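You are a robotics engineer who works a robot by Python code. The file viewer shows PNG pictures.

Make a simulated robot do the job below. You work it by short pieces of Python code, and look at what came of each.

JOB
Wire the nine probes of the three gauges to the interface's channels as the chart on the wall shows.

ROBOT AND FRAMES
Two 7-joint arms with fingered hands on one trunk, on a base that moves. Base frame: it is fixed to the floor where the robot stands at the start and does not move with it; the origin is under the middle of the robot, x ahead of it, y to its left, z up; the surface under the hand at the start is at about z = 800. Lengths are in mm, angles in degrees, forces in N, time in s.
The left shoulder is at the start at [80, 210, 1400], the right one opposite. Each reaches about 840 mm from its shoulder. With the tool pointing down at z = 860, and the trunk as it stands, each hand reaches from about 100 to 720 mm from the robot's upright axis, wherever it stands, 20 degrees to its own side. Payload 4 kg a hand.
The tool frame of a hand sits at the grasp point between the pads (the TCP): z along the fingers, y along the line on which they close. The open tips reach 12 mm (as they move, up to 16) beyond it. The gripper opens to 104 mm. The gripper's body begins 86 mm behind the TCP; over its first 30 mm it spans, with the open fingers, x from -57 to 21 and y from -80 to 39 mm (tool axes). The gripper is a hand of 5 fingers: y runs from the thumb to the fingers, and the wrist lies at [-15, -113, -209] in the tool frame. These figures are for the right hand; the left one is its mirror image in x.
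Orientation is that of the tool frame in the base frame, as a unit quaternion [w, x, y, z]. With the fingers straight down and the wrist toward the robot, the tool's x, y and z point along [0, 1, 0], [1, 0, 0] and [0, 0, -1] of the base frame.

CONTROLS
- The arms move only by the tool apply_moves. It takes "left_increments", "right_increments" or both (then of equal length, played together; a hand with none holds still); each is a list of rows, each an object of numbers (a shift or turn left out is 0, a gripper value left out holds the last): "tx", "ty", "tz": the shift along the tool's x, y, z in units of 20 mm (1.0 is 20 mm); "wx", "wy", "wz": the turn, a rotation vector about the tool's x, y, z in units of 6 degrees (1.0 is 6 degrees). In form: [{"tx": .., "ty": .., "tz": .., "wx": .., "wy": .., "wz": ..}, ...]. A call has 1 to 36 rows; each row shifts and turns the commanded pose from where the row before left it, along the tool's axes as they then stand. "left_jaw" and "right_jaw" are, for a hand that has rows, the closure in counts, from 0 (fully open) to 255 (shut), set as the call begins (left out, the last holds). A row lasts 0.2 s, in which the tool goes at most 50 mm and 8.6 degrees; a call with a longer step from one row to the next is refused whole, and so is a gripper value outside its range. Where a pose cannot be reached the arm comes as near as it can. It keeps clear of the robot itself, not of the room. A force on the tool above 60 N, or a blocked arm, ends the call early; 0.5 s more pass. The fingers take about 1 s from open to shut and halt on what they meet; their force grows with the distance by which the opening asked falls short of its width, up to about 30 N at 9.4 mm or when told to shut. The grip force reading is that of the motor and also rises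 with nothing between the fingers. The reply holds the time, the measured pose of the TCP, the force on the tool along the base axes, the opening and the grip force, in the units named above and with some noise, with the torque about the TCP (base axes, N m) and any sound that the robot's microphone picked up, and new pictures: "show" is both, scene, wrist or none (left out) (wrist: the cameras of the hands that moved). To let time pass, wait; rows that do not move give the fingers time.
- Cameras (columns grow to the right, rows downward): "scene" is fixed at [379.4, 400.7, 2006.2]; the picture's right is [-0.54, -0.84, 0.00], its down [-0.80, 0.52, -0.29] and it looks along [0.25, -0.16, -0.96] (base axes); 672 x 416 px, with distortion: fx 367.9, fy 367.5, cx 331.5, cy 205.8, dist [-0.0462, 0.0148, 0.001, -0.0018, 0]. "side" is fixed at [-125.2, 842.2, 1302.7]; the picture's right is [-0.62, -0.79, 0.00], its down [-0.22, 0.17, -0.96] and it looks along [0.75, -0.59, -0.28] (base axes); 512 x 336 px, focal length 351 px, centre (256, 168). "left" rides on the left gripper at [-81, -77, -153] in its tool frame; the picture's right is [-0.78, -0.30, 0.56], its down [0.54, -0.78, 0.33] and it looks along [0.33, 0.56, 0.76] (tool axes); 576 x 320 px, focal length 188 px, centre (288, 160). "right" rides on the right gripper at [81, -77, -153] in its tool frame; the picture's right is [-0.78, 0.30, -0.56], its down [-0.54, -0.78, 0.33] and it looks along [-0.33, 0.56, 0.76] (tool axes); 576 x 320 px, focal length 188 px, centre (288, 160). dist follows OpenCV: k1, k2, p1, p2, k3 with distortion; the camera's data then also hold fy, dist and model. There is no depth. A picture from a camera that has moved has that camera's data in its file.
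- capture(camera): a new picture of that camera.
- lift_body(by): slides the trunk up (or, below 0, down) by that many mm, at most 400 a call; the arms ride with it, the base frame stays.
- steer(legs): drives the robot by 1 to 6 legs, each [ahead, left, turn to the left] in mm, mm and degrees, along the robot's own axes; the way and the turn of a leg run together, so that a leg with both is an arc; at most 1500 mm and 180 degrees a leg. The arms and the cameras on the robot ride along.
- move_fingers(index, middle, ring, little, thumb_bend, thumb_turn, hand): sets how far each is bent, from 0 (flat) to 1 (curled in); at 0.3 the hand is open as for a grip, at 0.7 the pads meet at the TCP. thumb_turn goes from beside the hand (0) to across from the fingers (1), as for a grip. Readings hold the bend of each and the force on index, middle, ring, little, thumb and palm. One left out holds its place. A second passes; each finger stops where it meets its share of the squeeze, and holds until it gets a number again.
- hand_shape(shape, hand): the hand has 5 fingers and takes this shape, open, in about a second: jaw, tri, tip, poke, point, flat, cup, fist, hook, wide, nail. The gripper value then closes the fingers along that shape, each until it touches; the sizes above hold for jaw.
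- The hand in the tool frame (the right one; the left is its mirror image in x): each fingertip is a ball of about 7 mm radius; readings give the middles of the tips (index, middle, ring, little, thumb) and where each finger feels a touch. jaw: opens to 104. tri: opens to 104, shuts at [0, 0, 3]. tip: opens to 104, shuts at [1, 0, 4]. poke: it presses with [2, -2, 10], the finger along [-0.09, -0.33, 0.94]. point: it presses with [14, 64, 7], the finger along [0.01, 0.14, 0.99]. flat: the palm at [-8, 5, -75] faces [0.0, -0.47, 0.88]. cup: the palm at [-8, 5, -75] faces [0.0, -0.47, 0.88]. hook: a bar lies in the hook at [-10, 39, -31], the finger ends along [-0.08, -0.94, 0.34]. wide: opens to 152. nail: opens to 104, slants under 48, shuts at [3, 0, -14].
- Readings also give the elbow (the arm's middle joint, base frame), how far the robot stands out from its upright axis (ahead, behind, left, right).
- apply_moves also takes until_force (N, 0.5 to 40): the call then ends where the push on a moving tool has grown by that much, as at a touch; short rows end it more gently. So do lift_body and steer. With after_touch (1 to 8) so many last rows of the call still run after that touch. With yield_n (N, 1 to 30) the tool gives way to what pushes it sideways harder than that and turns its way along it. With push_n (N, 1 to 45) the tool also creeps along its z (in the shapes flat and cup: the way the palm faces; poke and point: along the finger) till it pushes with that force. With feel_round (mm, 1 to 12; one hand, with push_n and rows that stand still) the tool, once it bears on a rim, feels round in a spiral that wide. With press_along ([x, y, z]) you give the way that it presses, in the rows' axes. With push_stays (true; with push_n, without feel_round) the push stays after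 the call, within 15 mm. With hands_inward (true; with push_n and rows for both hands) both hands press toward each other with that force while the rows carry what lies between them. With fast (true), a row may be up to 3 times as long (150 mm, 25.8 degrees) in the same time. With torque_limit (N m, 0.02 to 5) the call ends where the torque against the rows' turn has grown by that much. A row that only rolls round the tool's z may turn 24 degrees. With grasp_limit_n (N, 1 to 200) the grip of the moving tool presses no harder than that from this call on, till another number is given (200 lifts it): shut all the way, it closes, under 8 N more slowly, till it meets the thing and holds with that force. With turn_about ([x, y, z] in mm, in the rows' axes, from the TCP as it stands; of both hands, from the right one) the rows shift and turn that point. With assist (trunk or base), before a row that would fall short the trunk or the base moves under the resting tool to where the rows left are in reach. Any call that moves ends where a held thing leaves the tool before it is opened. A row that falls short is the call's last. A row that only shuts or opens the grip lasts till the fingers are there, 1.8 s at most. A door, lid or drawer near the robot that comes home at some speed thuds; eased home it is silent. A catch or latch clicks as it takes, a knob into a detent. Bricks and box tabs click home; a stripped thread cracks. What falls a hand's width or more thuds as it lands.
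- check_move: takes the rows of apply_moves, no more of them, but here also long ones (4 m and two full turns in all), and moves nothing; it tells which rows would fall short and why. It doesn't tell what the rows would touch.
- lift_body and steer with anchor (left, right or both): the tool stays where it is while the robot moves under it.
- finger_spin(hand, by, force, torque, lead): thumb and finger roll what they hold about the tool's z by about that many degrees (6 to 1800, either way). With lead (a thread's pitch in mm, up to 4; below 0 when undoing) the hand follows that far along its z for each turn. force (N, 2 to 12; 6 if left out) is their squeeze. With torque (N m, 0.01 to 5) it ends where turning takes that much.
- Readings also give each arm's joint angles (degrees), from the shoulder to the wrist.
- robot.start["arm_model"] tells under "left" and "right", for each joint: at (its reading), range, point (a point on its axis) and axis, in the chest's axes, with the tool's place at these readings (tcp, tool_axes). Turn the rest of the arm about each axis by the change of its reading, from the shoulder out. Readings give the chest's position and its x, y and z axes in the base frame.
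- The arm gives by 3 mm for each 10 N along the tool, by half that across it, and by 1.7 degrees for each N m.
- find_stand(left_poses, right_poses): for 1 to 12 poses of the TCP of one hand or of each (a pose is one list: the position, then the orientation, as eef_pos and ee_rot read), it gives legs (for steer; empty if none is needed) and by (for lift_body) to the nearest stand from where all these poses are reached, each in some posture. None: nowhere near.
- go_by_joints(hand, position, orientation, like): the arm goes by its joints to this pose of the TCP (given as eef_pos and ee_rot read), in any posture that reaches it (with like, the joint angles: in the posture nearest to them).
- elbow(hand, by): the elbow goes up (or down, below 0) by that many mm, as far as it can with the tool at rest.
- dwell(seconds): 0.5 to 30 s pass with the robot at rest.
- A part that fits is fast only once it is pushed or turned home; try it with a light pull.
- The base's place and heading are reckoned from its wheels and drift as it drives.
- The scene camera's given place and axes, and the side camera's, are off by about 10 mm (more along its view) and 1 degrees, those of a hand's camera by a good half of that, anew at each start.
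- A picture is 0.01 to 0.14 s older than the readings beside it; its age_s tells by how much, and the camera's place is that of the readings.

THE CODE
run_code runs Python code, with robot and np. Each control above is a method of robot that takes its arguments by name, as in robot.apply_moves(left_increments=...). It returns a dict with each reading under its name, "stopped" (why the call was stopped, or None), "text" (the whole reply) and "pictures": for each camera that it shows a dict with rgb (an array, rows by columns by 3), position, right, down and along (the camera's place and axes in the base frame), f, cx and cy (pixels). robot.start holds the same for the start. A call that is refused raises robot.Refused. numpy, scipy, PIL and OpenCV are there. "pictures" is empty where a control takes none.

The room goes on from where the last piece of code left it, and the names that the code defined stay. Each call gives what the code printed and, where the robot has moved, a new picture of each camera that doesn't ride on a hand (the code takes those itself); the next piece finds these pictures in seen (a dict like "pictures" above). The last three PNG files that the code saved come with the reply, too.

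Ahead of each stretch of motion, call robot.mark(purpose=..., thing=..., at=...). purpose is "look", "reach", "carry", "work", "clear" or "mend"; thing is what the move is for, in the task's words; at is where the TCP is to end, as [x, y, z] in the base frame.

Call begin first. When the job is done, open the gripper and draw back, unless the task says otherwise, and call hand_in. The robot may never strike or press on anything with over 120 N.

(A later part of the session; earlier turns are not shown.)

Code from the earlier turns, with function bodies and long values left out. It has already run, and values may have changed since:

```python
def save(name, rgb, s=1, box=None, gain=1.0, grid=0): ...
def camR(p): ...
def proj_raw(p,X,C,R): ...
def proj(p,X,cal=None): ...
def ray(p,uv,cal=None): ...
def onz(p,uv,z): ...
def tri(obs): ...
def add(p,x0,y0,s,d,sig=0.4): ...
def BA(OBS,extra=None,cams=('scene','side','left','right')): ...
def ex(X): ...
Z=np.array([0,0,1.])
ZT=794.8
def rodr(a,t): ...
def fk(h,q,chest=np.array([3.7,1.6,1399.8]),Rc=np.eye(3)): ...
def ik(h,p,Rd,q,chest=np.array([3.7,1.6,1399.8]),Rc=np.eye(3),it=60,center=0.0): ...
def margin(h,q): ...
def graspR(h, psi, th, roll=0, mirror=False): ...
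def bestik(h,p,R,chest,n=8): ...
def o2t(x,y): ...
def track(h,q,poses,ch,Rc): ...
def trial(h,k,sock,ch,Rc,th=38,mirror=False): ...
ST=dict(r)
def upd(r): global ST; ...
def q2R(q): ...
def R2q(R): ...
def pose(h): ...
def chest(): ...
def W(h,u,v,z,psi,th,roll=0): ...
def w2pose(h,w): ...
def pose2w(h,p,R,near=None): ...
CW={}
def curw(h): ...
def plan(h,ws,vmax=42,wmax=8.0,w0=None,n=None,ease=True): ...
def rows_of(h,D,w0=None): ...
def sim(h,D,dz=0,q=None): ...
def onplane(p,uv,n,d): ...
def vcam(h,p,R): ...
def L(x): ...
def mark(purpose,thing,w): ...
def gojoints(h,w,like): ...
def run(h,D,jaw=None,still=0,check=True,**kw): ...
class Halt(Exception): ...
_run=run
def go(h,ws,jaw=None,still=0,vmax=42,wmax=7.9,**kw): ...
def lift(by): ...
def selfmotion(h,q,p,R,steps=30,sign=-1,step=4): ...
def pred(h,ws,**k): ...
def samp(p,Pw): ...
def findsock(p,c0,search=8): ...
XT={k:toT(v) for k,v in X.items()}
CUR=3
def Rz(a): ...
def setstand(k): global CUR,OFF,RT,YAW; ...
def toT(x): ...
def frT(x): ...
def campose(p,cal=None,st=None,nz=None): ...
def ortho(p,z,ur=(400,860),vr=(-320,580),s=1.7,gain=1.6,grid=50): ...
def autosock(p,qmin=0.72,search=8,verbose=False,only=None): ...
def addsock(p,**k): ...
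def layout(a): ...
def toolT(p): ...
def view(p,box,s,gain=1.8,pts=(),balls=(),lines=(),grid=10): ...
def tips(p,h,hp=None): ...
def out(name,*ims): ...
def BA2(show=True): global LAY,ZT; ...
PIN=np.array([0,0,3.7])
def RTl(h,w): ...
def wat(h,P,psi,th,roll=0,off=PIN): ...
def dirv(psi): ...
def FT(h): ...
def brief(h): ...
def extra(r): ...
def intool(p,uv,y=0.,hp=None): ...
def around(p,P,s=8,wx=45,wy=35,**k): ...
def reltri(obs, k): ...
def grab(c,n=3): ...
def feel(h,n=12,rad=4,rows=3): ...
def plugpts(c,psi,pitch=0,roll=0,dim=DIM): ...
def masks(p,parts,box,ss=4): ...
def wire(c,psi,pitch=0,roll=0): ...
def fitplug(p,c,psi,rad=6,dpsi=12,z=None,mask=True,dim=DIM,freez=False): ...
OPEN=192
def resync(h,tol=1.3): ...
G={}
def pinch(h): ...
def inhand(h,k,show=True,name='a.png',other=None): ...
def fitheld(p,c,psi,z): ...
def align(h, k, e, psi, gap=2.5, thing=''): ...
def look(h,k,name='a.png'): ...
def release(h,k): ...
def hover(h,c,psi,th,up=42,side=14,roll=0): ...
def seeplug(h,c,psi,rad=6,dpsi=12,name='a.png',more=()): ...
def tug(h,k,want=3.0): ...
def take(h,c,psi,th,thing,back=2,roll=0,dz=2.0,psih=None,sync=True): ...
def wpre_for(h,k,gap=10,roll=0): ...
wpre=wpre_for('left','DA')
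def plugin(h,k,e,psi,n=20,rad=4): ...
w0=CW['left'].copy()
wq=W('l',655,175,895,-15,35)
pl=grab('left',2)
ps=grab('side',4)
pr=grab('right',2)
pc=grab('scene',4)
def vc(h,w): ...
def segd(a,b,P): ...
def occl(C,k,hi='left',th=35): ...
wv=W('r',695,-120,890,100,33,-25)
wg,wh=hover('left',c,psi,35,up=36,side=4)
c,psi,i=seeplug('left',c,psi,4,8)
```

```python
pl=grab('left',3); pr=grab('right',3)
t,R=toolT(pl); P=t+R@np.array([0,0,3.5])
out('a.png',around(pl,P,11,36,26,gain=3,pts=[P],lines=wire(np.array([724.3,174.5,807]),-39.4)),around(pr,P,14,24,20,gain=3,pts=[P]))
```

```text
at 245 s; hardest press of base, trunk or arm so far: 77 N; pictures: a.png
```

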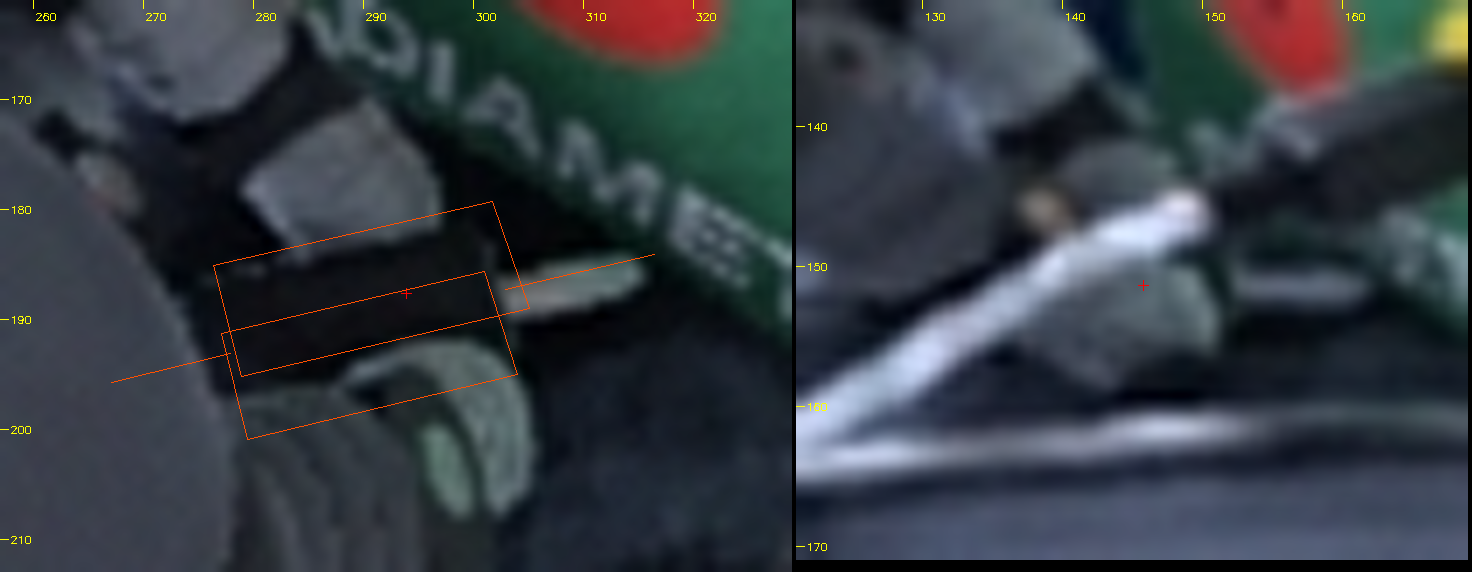

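```python
def shut(h,zplug,rows=None,roll=0,dpsi=0):
    r=upd(robot.apply_moves(**{h+'_increments':(rows or [])+[dict(tx=0.)]*(4-len(rows or [])),h+'_jaw':255})); extra(r)
    print('grip',ST[h+'_width'],ST[h+'_finger forces'],r.get(h+'_touch'),FT(h))
    if ST[h+'_width']<4.5 or min(ST[h+'_finger forces'][0],ST[h+'_finger forces'][4])<1.5: raise Halt('no grip')
    t,R=pose(h); P=toT(t+R@pinch(h)); G[h]=dict(th=float(curw(h)[4]),dz=float(P[2]-zplug),roll=roll,dpsi=dpsi); print(G[h],P)
w0=CW['left'].copy(); d=np.concatenate([-dirv(-39)*5.5+[0,0,0.7],[-2,0,0]])
mark('mend','plug of the lead for DIAMETER A',w0+d)
_run('left',np.array([w0,w0+d*.3,w0+d]),jaw=200)
shut('left',807)
wpre=wpre_for('left','DA',gap=6); resync('left',1.8); w0=CW['left']
mark('carry','plug of the lead for DIAMETER A',wpre)
go('left',[w0+[-8,1,14,6,0,0],wpre+[-4,1,-6,-8,0,0],wpre],vmax=20)
def org(p,P,wx,wy):
    c=proj(p,P)[0]; H_,W_=p['rgb'].shape[:2]; return int(np.clip(c[0]-wx,0,W_-2*wx)),int(np.clip(c[1]-wy,0,H_-2*wy))
def two(h,k,name='b.png',n=3):
    o='right' if h=='left' else 'left'; global PA,PB,OA,OB
    PA=grab(h,n); PB=grab(o,n+2); P=XT[k]+[-16,0,0]; OA=org(PA,P,32,22); OB=org(PB,P,19,13)
    out(name,around(PA,P,12,32,22,gain=2.6,grid=5),around(PB,P,20,19,13,gain=2.4,grid=5))
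def pxa(x,y): return np.array([OA[0]+x/12,OA[1]+y/12])
def pxb(x,y): return np.array([OB[0]+(x-772)/20,OB[1]+y/20])
two('left','DA')
```

```text
left w [720.9 176.9 811.6 -38.5  35.   -0.4] dcmd [ 0.4 -2.3 -1.1 -0.1  0.  -0.4] F [ 1.  -0.7  0.2] wid 20.5 gf 0.0 q [-13  18 -29  72 -35 -62 116] elb [317 370 969] cz 1260.3
grip 9.8 [12.4, 0.0, 0.0, 0.0, 12.4, 0.0] [[-1.2, 6.7, 4.0], None, None, None, [-0.2, -5.4, 2.4]] [-0.4  0.  -0.4]
{'th': 34.97970528399063, 'dz': 2.593455194810417, 'roll': 0, 'dpsi': 0} [723.  175.5 809.6]
left w [708.4 171.6 847.5  -0.4  35.4  -0.1] dcmd [-1.2 -0.1  0.2 -0.4  0.5 -0.1] F [ 0.6  0.  -0.5] wid 10.2 gf 13.1 q [-31  37 -25  52 -34 -97 151] elb [ 386  295 1007] cz 1260.1
at 251 s; hardest press of base, trunk or arm so far: 77 N; pictures: scene, side, b.png
```

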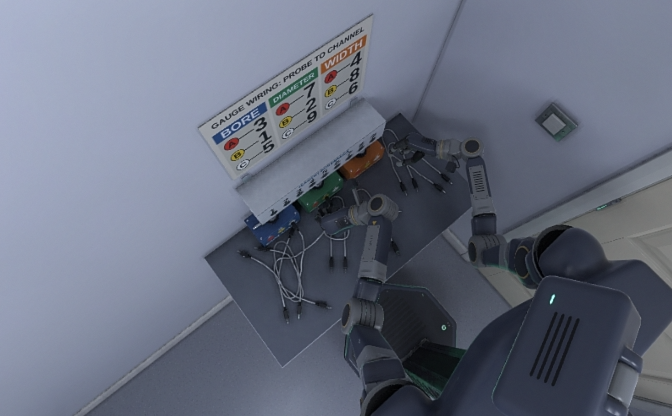

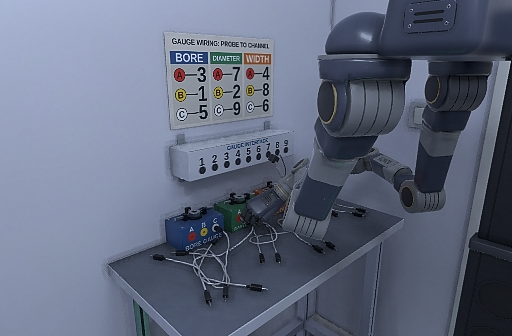

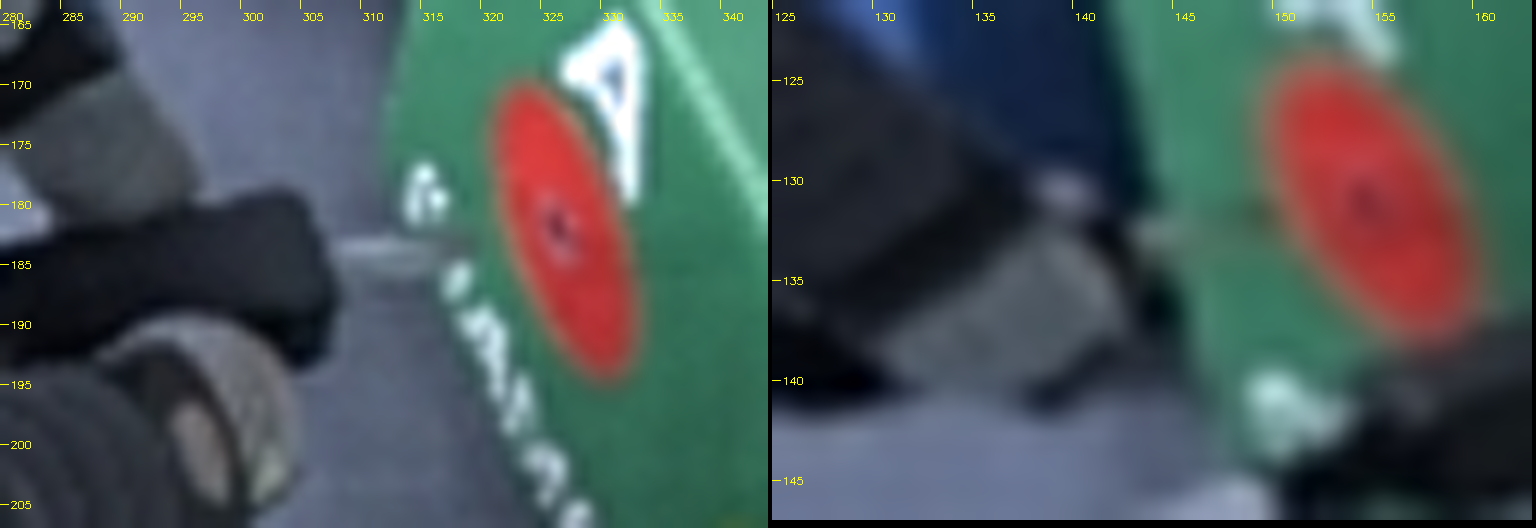

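```python
def meas(h,k,ta,tb,ha=None,hb=None,ba=None,bb=None):
    # display coordinates in the last two() picture
    hs=[]
    for p,hp,f in [(PA,ha,pxa),(PB,hb,pxb)]:
        o=autosock(p,only=[k],qmin=0.55); m=f(*hp) if hp else None
        if k in o and m is not None: print(' hole auto-manual',o[k][0]-m)
        hs.append(o[k][0] if k in o else m)
    T=reltri([(PA,pxa(*ta),hs[0]),(PB,pxb(*tb),hs[1])],k)
    res=[proj(p,T)[0]-(f(*a)-hh+proj(p,XT[k])[0]) for p,f,a,hh in [(PA,pxa,ta,hs[0]),(PB,pxb,tb,hs[1])]]
    Hs=tri([(PA,hs[0]),(PB,hs[1])]); d=Hs-XT[k]
    t,R=toolT(PA); d2=onz(PA,hs[0],XT[k][2])-XT[k]; P=t+R@pinch(h)-d2; v=T-P
    psi=np.degrees(np.arctan2(v[1],v[0])); pit=np.degrees(np.arctan2(v[2]+np.clip(G[h]['dz'],0,3),np.hypot(*v[:2])))
    print('tip',T-XT[k],'res',np.array(res).ravel(),'hole seen off',d,'pinch',P-XT[k],'psi',round(psi,1),'pitch',round(pit,1))
    if ba:
        B=reltri([(PA,pxa(*ba),hs[0]),(PB,pxb(*bb),hs[1])],k); v=T-B; print('pin dir',v,np.degrees(np.arctan2(v[1],v[0])))
    return T-XT[k],psi
e,psi=meas('left','DA',(472,240),(1275,215),(560,230),(1364,200),(336,252),(1140,240))
print(ST['left_touch'],ST['left_fingertips'])
out('a.png',view(PA,(266,165,330,205),14,3.2,grid=5))
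inhand('left','DA',show=False)
```

```text
hole auto-manual [0.2 0.1]
 hole auto-manual [0.3 0. ]
tip [-7.8  1.2  0.6] res [ 0.2  0.  -0.1  0. ] hole seen off [-0.7 -2.7  1.9] pinch [-35.9   3.3   2.4] psi -4.2 pitch 1.6
pin dir [11.  -1.9 -0.4] -9.939305624440436
[[-1.8, 7.1, 2.9], None, None, None, [-0.6, -6.3, 2.7]] [[-1.7, 11.2, 3.7], [7.1, -2.2, -58.8], [25.5, -4.5, -66.3], [37.1, -5.3, -71.5], [-0.7, -10.8, 2.0]]
plug [-35.7   1.7  -0.2] psi -4.7 -182 tip rel [-8.3  1.  -0.2] socket seen off [ 0.  -1.6  0. ] pinch rel [-36.5   3.3   2.4]
at 251 s; hardest press of base, trunk or arm so far: 77 N; pictures: a.png
```

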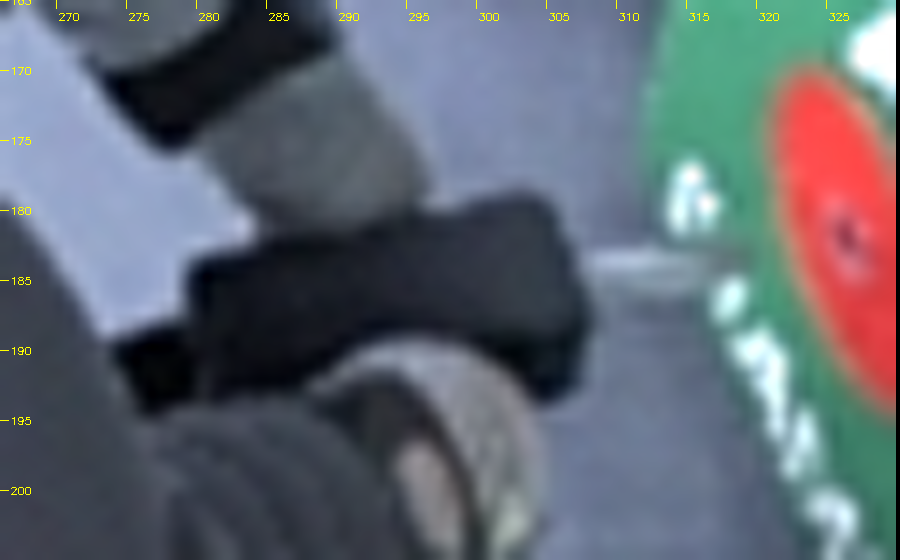

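```python
def depth(h,k):
    t,R=pose(h); f=ST[h+'_fingertips']; return toT(t+R@(np.array(f[0])+np.array(f[4]))/2)[0]-XT[k][0]
def probe(h,k,e,F=5,deep=9):
    w0=CW[h].copy(); d0=depth(h,k); gap=-e[0]
    xs=[gap*0.4]+list(np.arange(gap+0.5,gap+deep+.1,1.7))
    D=np.array([w0+[x,-e[1],-e[2],0,0,0] for x in xs]); r=_run(h,D,until_force=F,check=False)
    dep=depth(h,k)-d0-gap; print('probe: tip depth',round(dep,1),'stopped' if r['stopped'] else 'free',ST[h+'_finger forces'][0]); return dep,r
def home(h,k,F=17):
    w0=CW[h].copy(); D=np.array([w0+[x,0,0,0,0,0] for x in np.arange(2,21,2.)]); r=_run(h,D,until_force=F,check=False)
    print('home: pinch at',round(depth(h,k),1),'F',FT(h)); return 'snap' in r['text']
align('left','DA',np.array([-8,1.1,0.4]),-5,gap=3,thing='plug into DIAMETER A')
e,psi,c=inhand('left','DA',show=False)
if np.abs(e[1:]).max()<2.5:
    dep,r=probe('left','DA',e*[1,1,0])
two('left','DA')
```

```text
left w [714.9 168.7 847.3   4.7  35.5   0.1] dcmd [ 0.2  0.8  0.4 -0.3  0.5  0.1] F [ 0.6 -0.3 -0.1] wid 10.2 gf 14.0 q [-34  42 -23  44 -32 -99 156] elb [ 399  280 1023] cz 1260.1
plug [-31.6  -2.   -0.5] psi 0.5 -187 tip rel [-4.1 -0.2 -0.5] socket seen off [ 0.  -1.6  0. ] pinch rel [-30.    0.4   2.1]
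left w [726.3 168.3 847.    4.7  35.3   0.1] dcmd [-1.5  0.2  0.1 -0.3  0.3  0.1] F [-5.8  0.  -0.1] wid 9.0 gf 29.9 q [-34  44 -23  41 -32 -97 156] elb [ 406  274 1028] cz 1260.2
probe: tip depth 7.1 free 28.8
at 254 s; hardest press of base, trunk or arm so far: 77 N; pictures: scene, side, b.png
```

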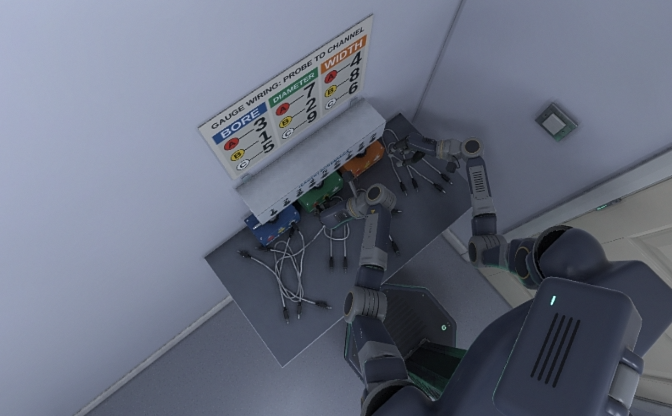

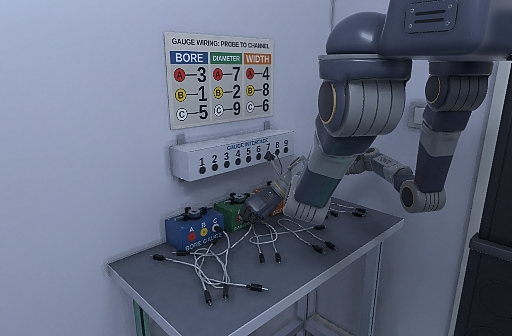

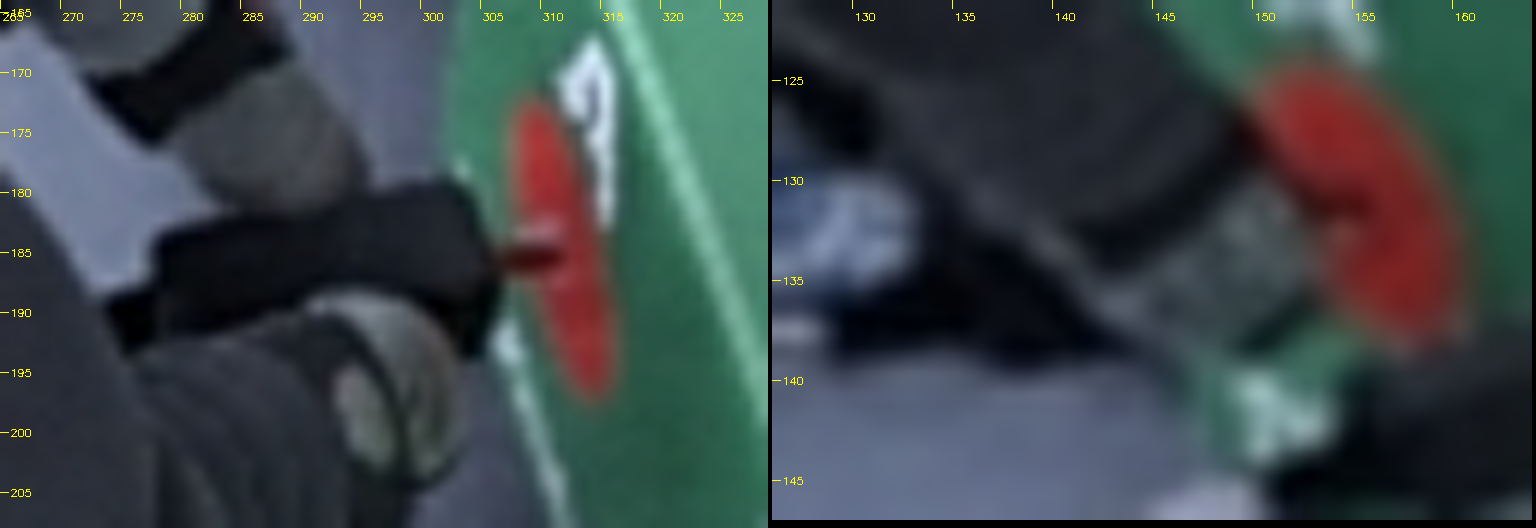

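```python
def finish(h,k):
    if not home(h,k): look(h,k); raise Halt('no snap')
    tug(h,k); p=grab(h,1); release(h,k); return around(p,XT[k]+[-14,0,0],6,34,24,gain=2.6,grid=0)
im=finish('left','DA')
pc=grab('scene',5); ps=grab('side',4); pr=grab('right',4); pl=grab('left',3)
out('a.png',ortho(pc,805,(430,820),(200,500),2.4,1.8),view(ps,(145,205,275,310),6,1.6,grid=20),im)
```

```text
> heard: snap
left w [737.5 168.6 848.2   5.3  34.7   0.1] dcmd [-10.3   0.5   1.3   0.3  -0.3   0.1] F [-19.3   0.4   3. ] wid 8.9 gf 29.7 q [-34  47 -22  35 -31 -94 156] elb [ 418  265 1044] cz 1259.8
home: pinch at -11.4 F [-19.3   0.4   3. ]
left w [734.9 169.3 847.9   5.   35.4  -0.2] dcmd [ 0.2  1.2  1.   0.   0.5 -0.2] F [3.2 1.7 0.7] wid 8.9 gf 30.0 q [-34  45 -22  38 -32 -96 156] elb [ 413  271 1036] cz 1260.7
tug 13.1 F 3.2 moved -2.5
released 26.3 [ 0.1 -0.3 -0.1] None
at 259 s; hardest press of base, trunk or arm so far: 77 N; pictures: scene, side, a.png
```

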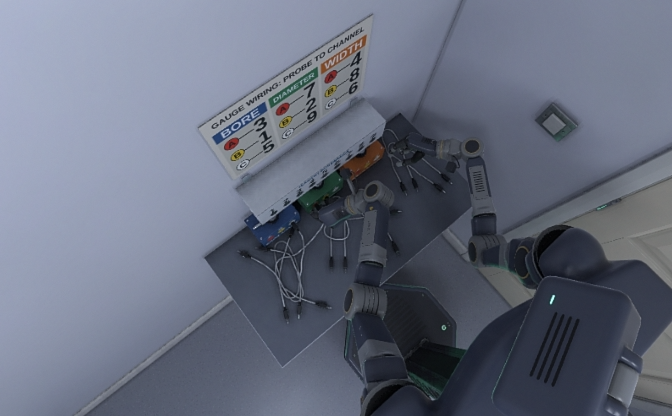

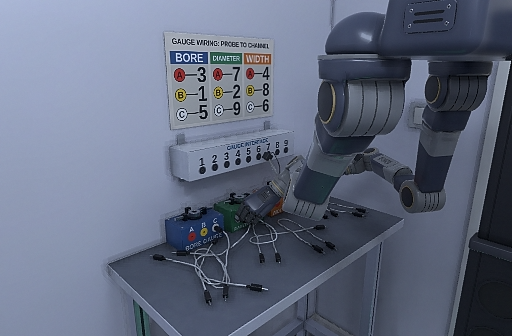

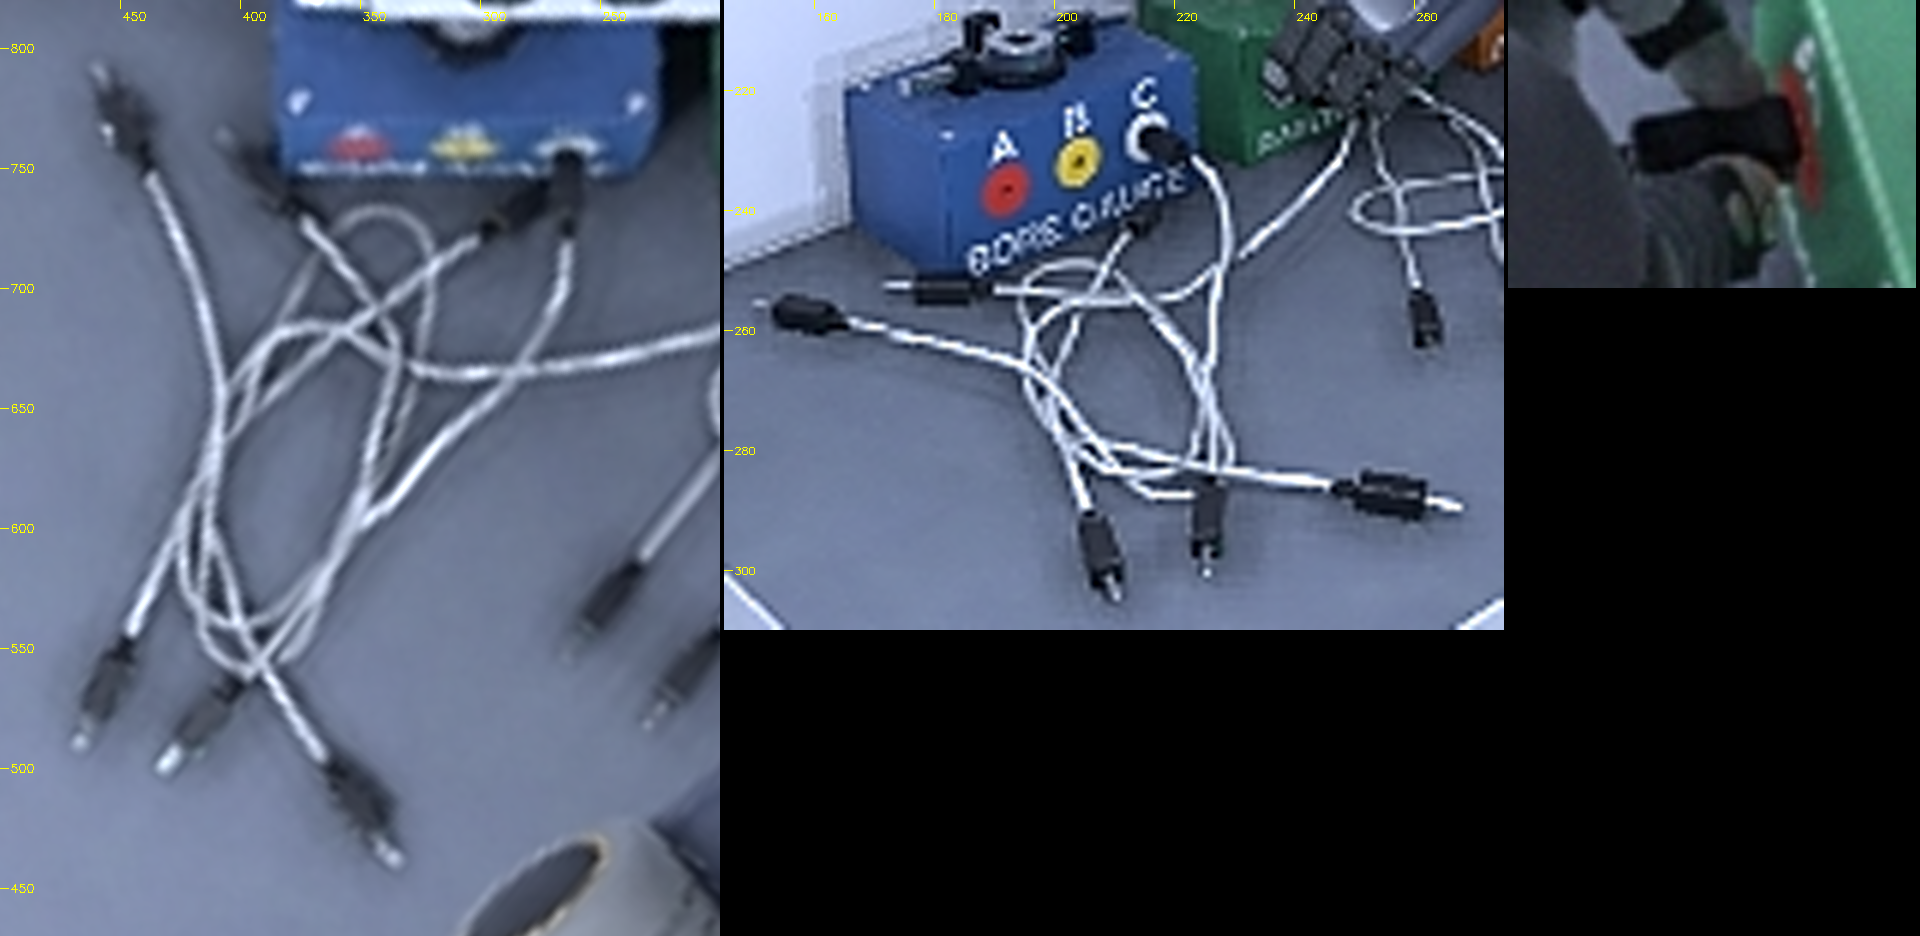

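```python
c=np.array([732,283,807.]); psi=-58
wg=wat('left',c+[0,0,2]-dirv(psi)*3,-38,35); wh=wg.copy(); wh[:3]+=-dirv(-38)*36+Z*42
w0=CW['left']; ws=[w0+[-16,0,24,0,0,0],W('l',690,250,892,-22,35),W('l',695,302,880,-36,35),wh]
mark('reach','free plug of the BORE C lead',wg)
pred('left',ws); go('left',ws,vmax=35)
pl=grab('left',3); pr=grab('right',4)
out('a.png',around(pl,c,8,50,40,gain=3,lines=wire(c,psi)),around(pr,c,14,26,22,gain=2.6,lines=wire(c,psi)))
out('b.png',around(pl,c,8,50,40,gain=3))
```

```text
pred left n 8 q [-10.2   3.6  -4.1  93.5 -26.3 -54.7  85.4] err 0.0 minmargin 15 elb [240.1 373.9 960.6] elb vmin 268 elb zmin 961 wrist [ 526.3  301.  1016.8]
left w [700.6 310.3 854.6 -38.   35.2   0.1] dcmd [ 0.2  1.2  0.6 -0.   0.2  0.1] F [ 0.5 -0.2  0.5] wid 26.3 gf 0.0 q [  5   4 -20  94 -26 -55  86] elb [239 380 957] cz 1259.9
at 261 s; hardest press of base, trunk or arm so far: 77 N; pictures: scene, side, a.png, b.png
```

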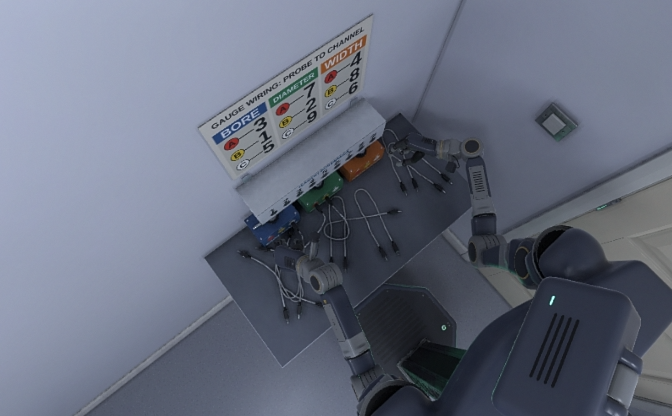

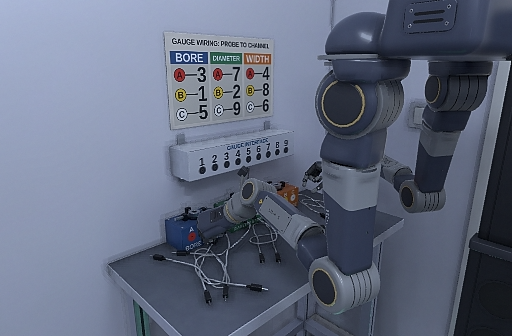

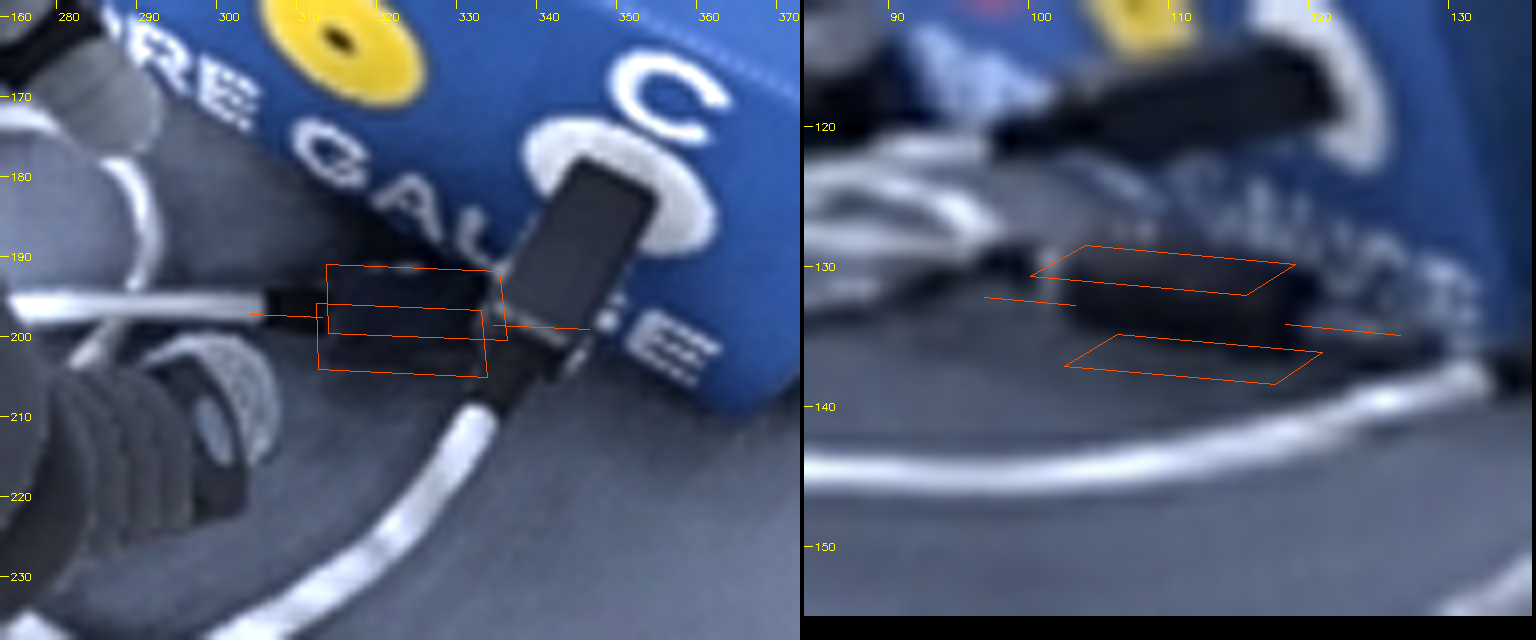

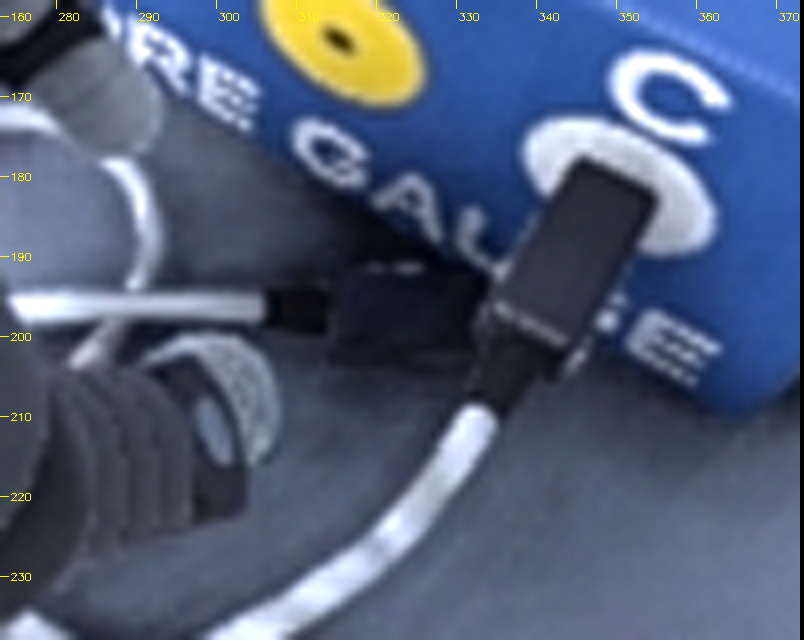

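```python
autosock(pl,verbose=True,qmin=.55); autosock(pr,verbose=True,qmin=.55)
for a,b in [((305.8,196.3),(97,129.5)),((323.5,197.3),(111,131.8)),((275,196),(84,129))]:
    P=tri([(pl,a),(pr,b)]); print(P,proj(pl,P)-a,proj(pr,P)-b)
print(onz(pl,(323.5,197.3),807),onz(pl,(305.8,196.3),808),onz(pl,(310,183.5),ZT))
```

```text
left BA(0.4 -0.2) BB(0.1 -0.4) BC(-0.1 -0.4) DA(-0.4 -0.4) DB(-0.4 -0.3)
right I6(-2.0 0.7) I7(-1.6 0.9) I8(-1.1 0.9) I9(-0.9 1.0) DB(-2.7 2.1) DC(-2.2 1.8) WA(-1.4 2.0) WB(-1.1 1.7) WC(-0.9 1.7)
[719.6 301.4 813.1] [[ 0.4 -0.4]] [[-0.4  0.2]]
[732.4 283.7 809.8] [[ 0.5 -0.6]] [[-0.5  0.3]]
[707.1 333.6 805.1] [[ 3.4 -3.4]] [[-3.7  1.3]]
[732.7 284.  807. ] [721.1 302.4 808. ] [743.5 308.7 799.5]
at 261 s; hardest press of base, trunk or arm so far: 77 N; pictures: none, as the robot has not moved
```

```python
g=np.array([730,286.4,810.3])+dirv(-36-90)*2
wg=wat('left',g,-36,35); resync('left'); w0=CW['left'].copy()
mark('reach','free plug of the BORE C lead',wg)
D=np.array([w0+(wg-w0)*s+[0,0,z,0,0,0] for s,z in [(.2,1),(.42,3),(.62,4),(.78,4),(.9,3),(.97,1.5),(1,0)]])
r=_run('left',D,jaw=200,until_force=3.5)
print(curw('left')-wg,ST['left_finger forces'])
if np.linalg.norm((curw('left')-wg)[:3])<3.5:
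    shut('left',809)
pl=grab('left',3); pr=grab('right',4)
out('a.png',around(pl,g,10,40,30,gain=3.2),around(pr,g,14,26,22,gain=2.6))
```

```text
> stopped in row 6 (left hand): the force on the tool changed by as much as was asked; the commanded pose now lies on the row's line, as far along as the tool got
left w [722.6 289.3 822.8 -36.7  34.8  -0.1] dcmd [0. 0. 0. 0. 0. 0.] F [-1.8  1.1  1.9] wid 20.2 gf 0.1 q [  1   8 -22  83 -31 -54  97] elb [268 385 960] cz 1260.1
[-4.5  3.3  9.5 -0.7 -0.2 -0.1] [0.0, 0.0, 0.1, 0.1, 0.0, 0.0]
at 264 s; hardest press of base, trunk or arm so far: 77 N; pictures: scene, side, a.png
```

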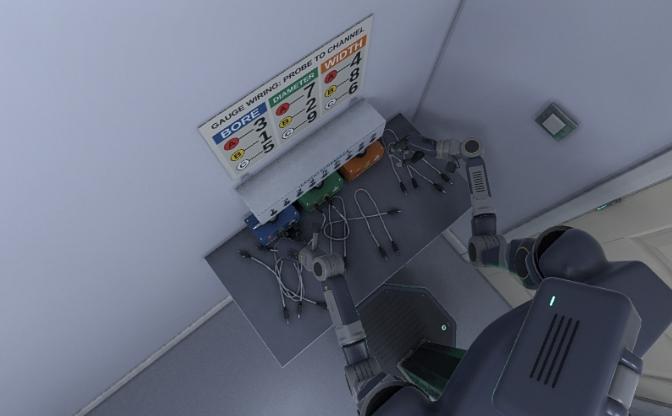

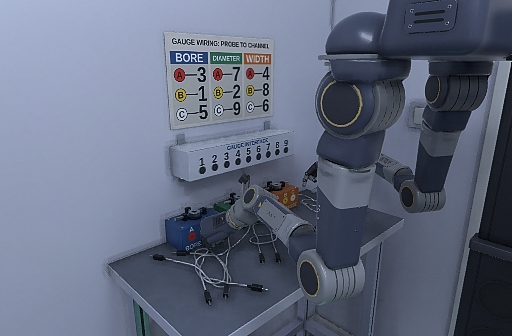

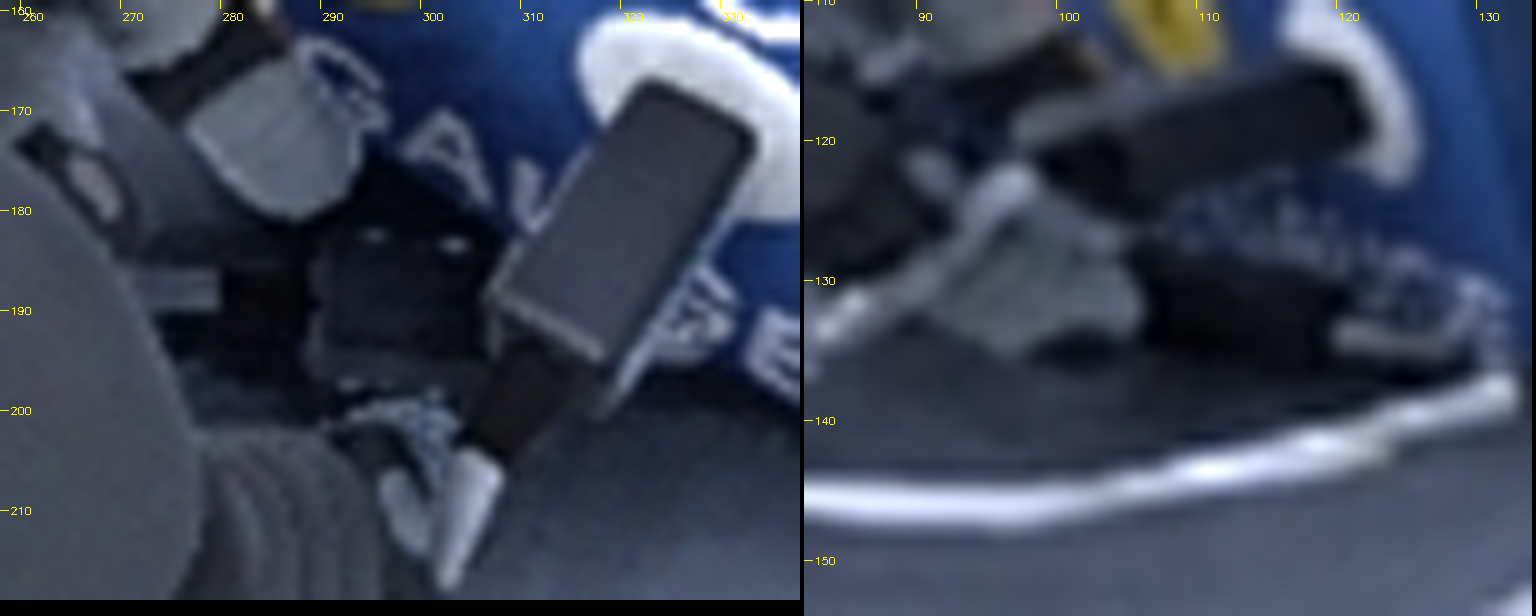

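```python
g=np.array([721.7,298.8,811.5]); wg=wat('left',g,-42,35); w0=CW['left'].copy()
mark('reach','neck of the BORE C lead\'s free plug',wg)
r=_run('left',np.array([w0+(wg-w0)*[.6,.6,0,.5,1,1],wg+[0,0,4.5,0,0,0],wg+[0,0,2,0,0,0],wg]),until_force=3.5)
print(curw('left')-wg)
r=upd(robot.apply_moves(left_increments=[dict(tx=0.)]*4,left_jaw=255)); extra(r); print(ST['left_width'],ST['left_finger forces'],r.get('left_touch'))
pl=grab('left',3); pr=grab('right',4)
out('a.png',around(pl,g,10,40,30,gain=3.2),around(pr,g,14,26,22,gain=2.6))
```

```text
left w [720.2 301.1 815.2 -41.7  35.2   0.2] dcmd [0.1 0.8 0.7 0.3 0.2 0.2] F [0.6 0.3 0.5] wid 22.9 gf 0.0 q [  5   6 -20  84 -25 -46  87] elb [253 384 961] cz 1260.1
[0.1 0.8 0.7 0.3 0.2 0.2]
0.0 [0.0, 0.0, 0.1, 0.0, 0.0, 0.0] None
at 271 s; hardest press of base, trunk or arm so far: 77 N; pictures: scene, side, a.png
```

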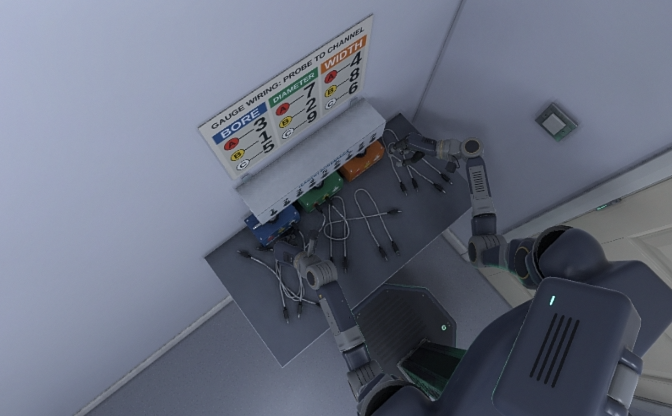

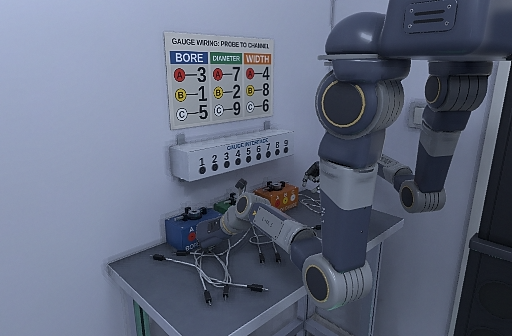

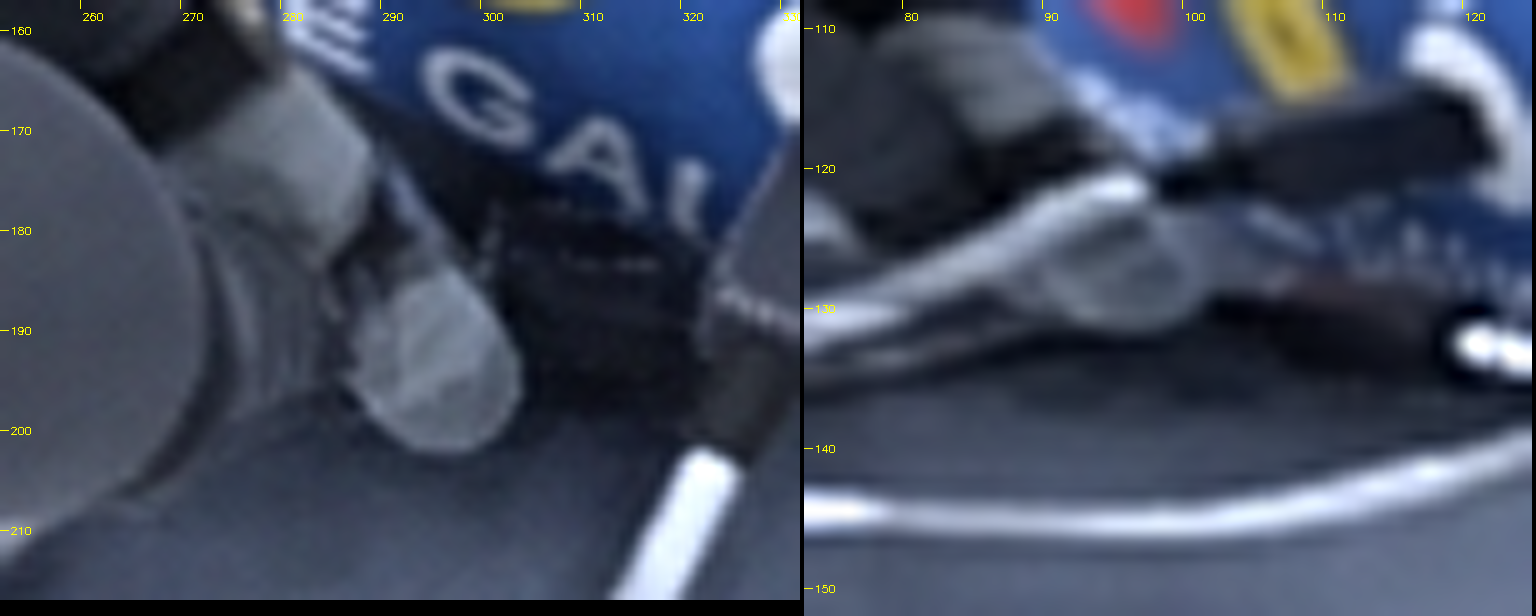

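```python
w0=CW['left'].copy()
mark('mend','neck of the BORE C lead\'s free plug',w0)
r=_run('left',np.array([w0+[0,0,3,0,-3,0],w0+[0,0,4,0,-6,0]]),jaw=198,still=2)
pl=grab('left',3); pr=grab('right',4)
t,R=toolT(pl); P=t+R@PIN
out('a.png',around(pl,g,10,40,30,gain=3.6,pts=[[P[0],P[1],806]],balls=[(np.array([*(t+R@np.array(ST['left_fingertips'][i]))[:2],807]),7) for i in(0,4)]),around(pr,g,14,26,22,gain=2.8,pts=[[P[0],P[1],806]]))
print(P)
```

```text
left w [720.1 299.5 819.5 -41.5  29.1   0.3] dcmd [ 0.  -0.7  1.   0.5  0.1  0.3] F [-0.2  0.2  1.2] wid 25.5 gf 0.1 q [  3  10 -21  84 -26 -55  85] elb [270 385 962] cz 1260.1
[721.5 298.4 816.3]
at 274 s; hardest press of base, trunk or arm so far: 77 N; pictures: scene, side, a.png
```

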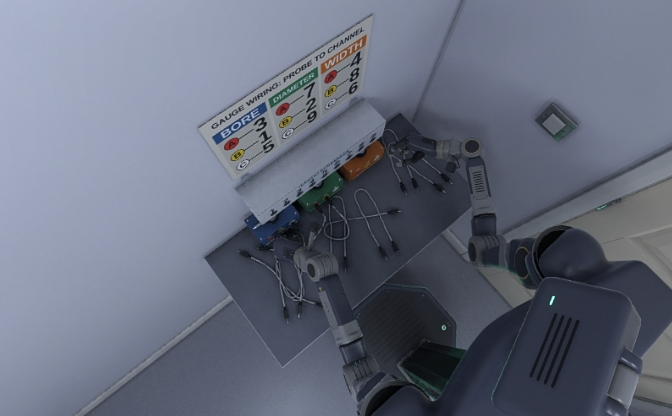

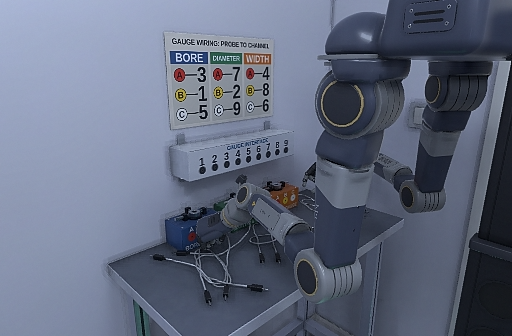

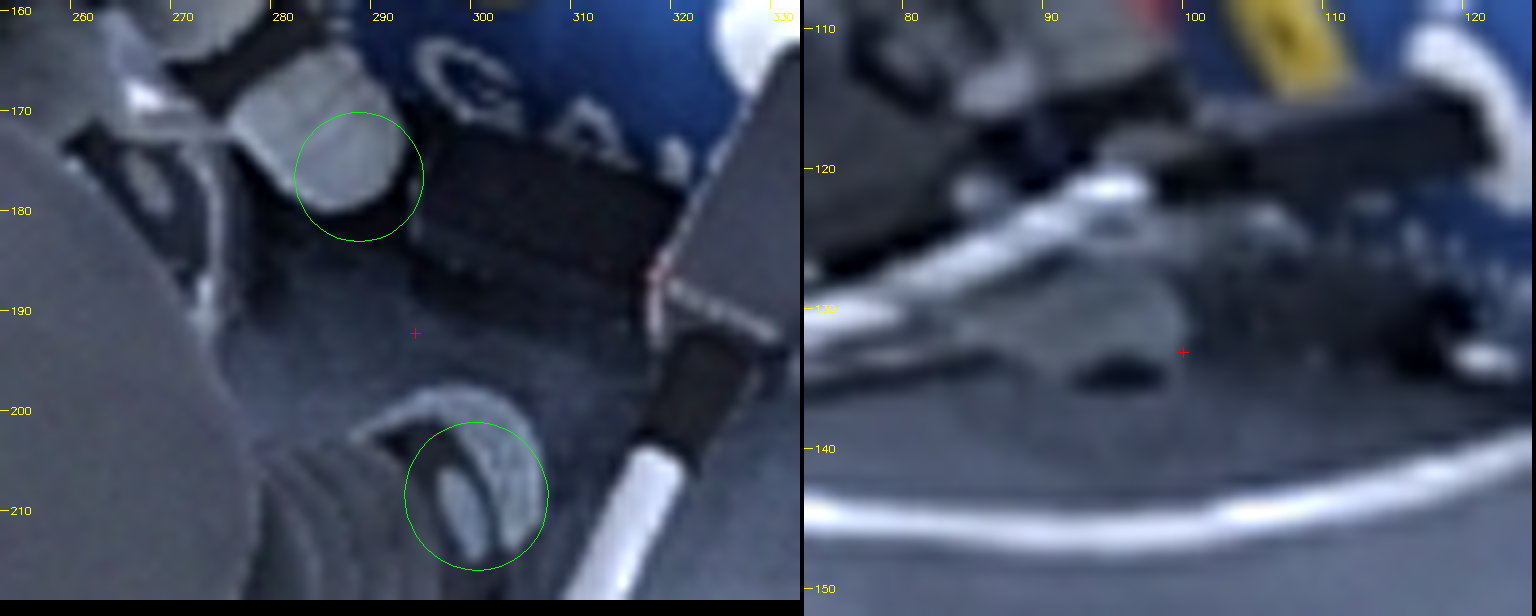

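```python
w0=CW['left'].copy(); wq=wat('left',[724,305,838],-8,33)
mark('mend','free plug of the BORE C lead',wq)
_run('left',np.array([w0+[-3,1,9,0,0,0],w0+[-5,3,17,4,1,0]]))
go('left',[wq],jaw=235,still=1)
pl=grab('left',4); pr=grab('right',5); g=np.array([737,290,805.])
c,psi=g,-72
out('a.png',around(pl,g,10,40,30,gain=3.6,lines=wire(c,psi,0,90)),around(pr,g,14,26,22,gain=2.8,lines=wire(c,psi,0,90)))
print(ST['left_fingertips'])
```

```text
left w [714.9 302.3 835.9 -37.7  30.1   0.5] dcmd [-0.2 -0.9  0.4  0.3  0.1  0.5] F [-0.4 -0.1 -0.4] wid 23.1 gf 0.1 q [  2   9 -21  87 -28 -60  89] elb [269 377 960] cz 1260.1
left w [723.9 306.4 841.7  -7.5  33.4   0.1] dcmd [1.9 1.1 0.6 0.5 0.4 0.1] F [0.1 0.1 0.5] wid 7.0 gf 0.0 q [-10  20 -22  75 -40 -83 127] elb [327 367 971] cz 1260.1
[[-1.1, 11.0, 3.6], [8.9, -4.3, -47.3], [24.8, -7.2, -55.1], [37.3, -6.9, -62.1], [-0.6, -11.4, 3.2]]
at 276 s; hardest press of base, trunk or arm so far: 77 N; pictures: scene, side, a.png
```

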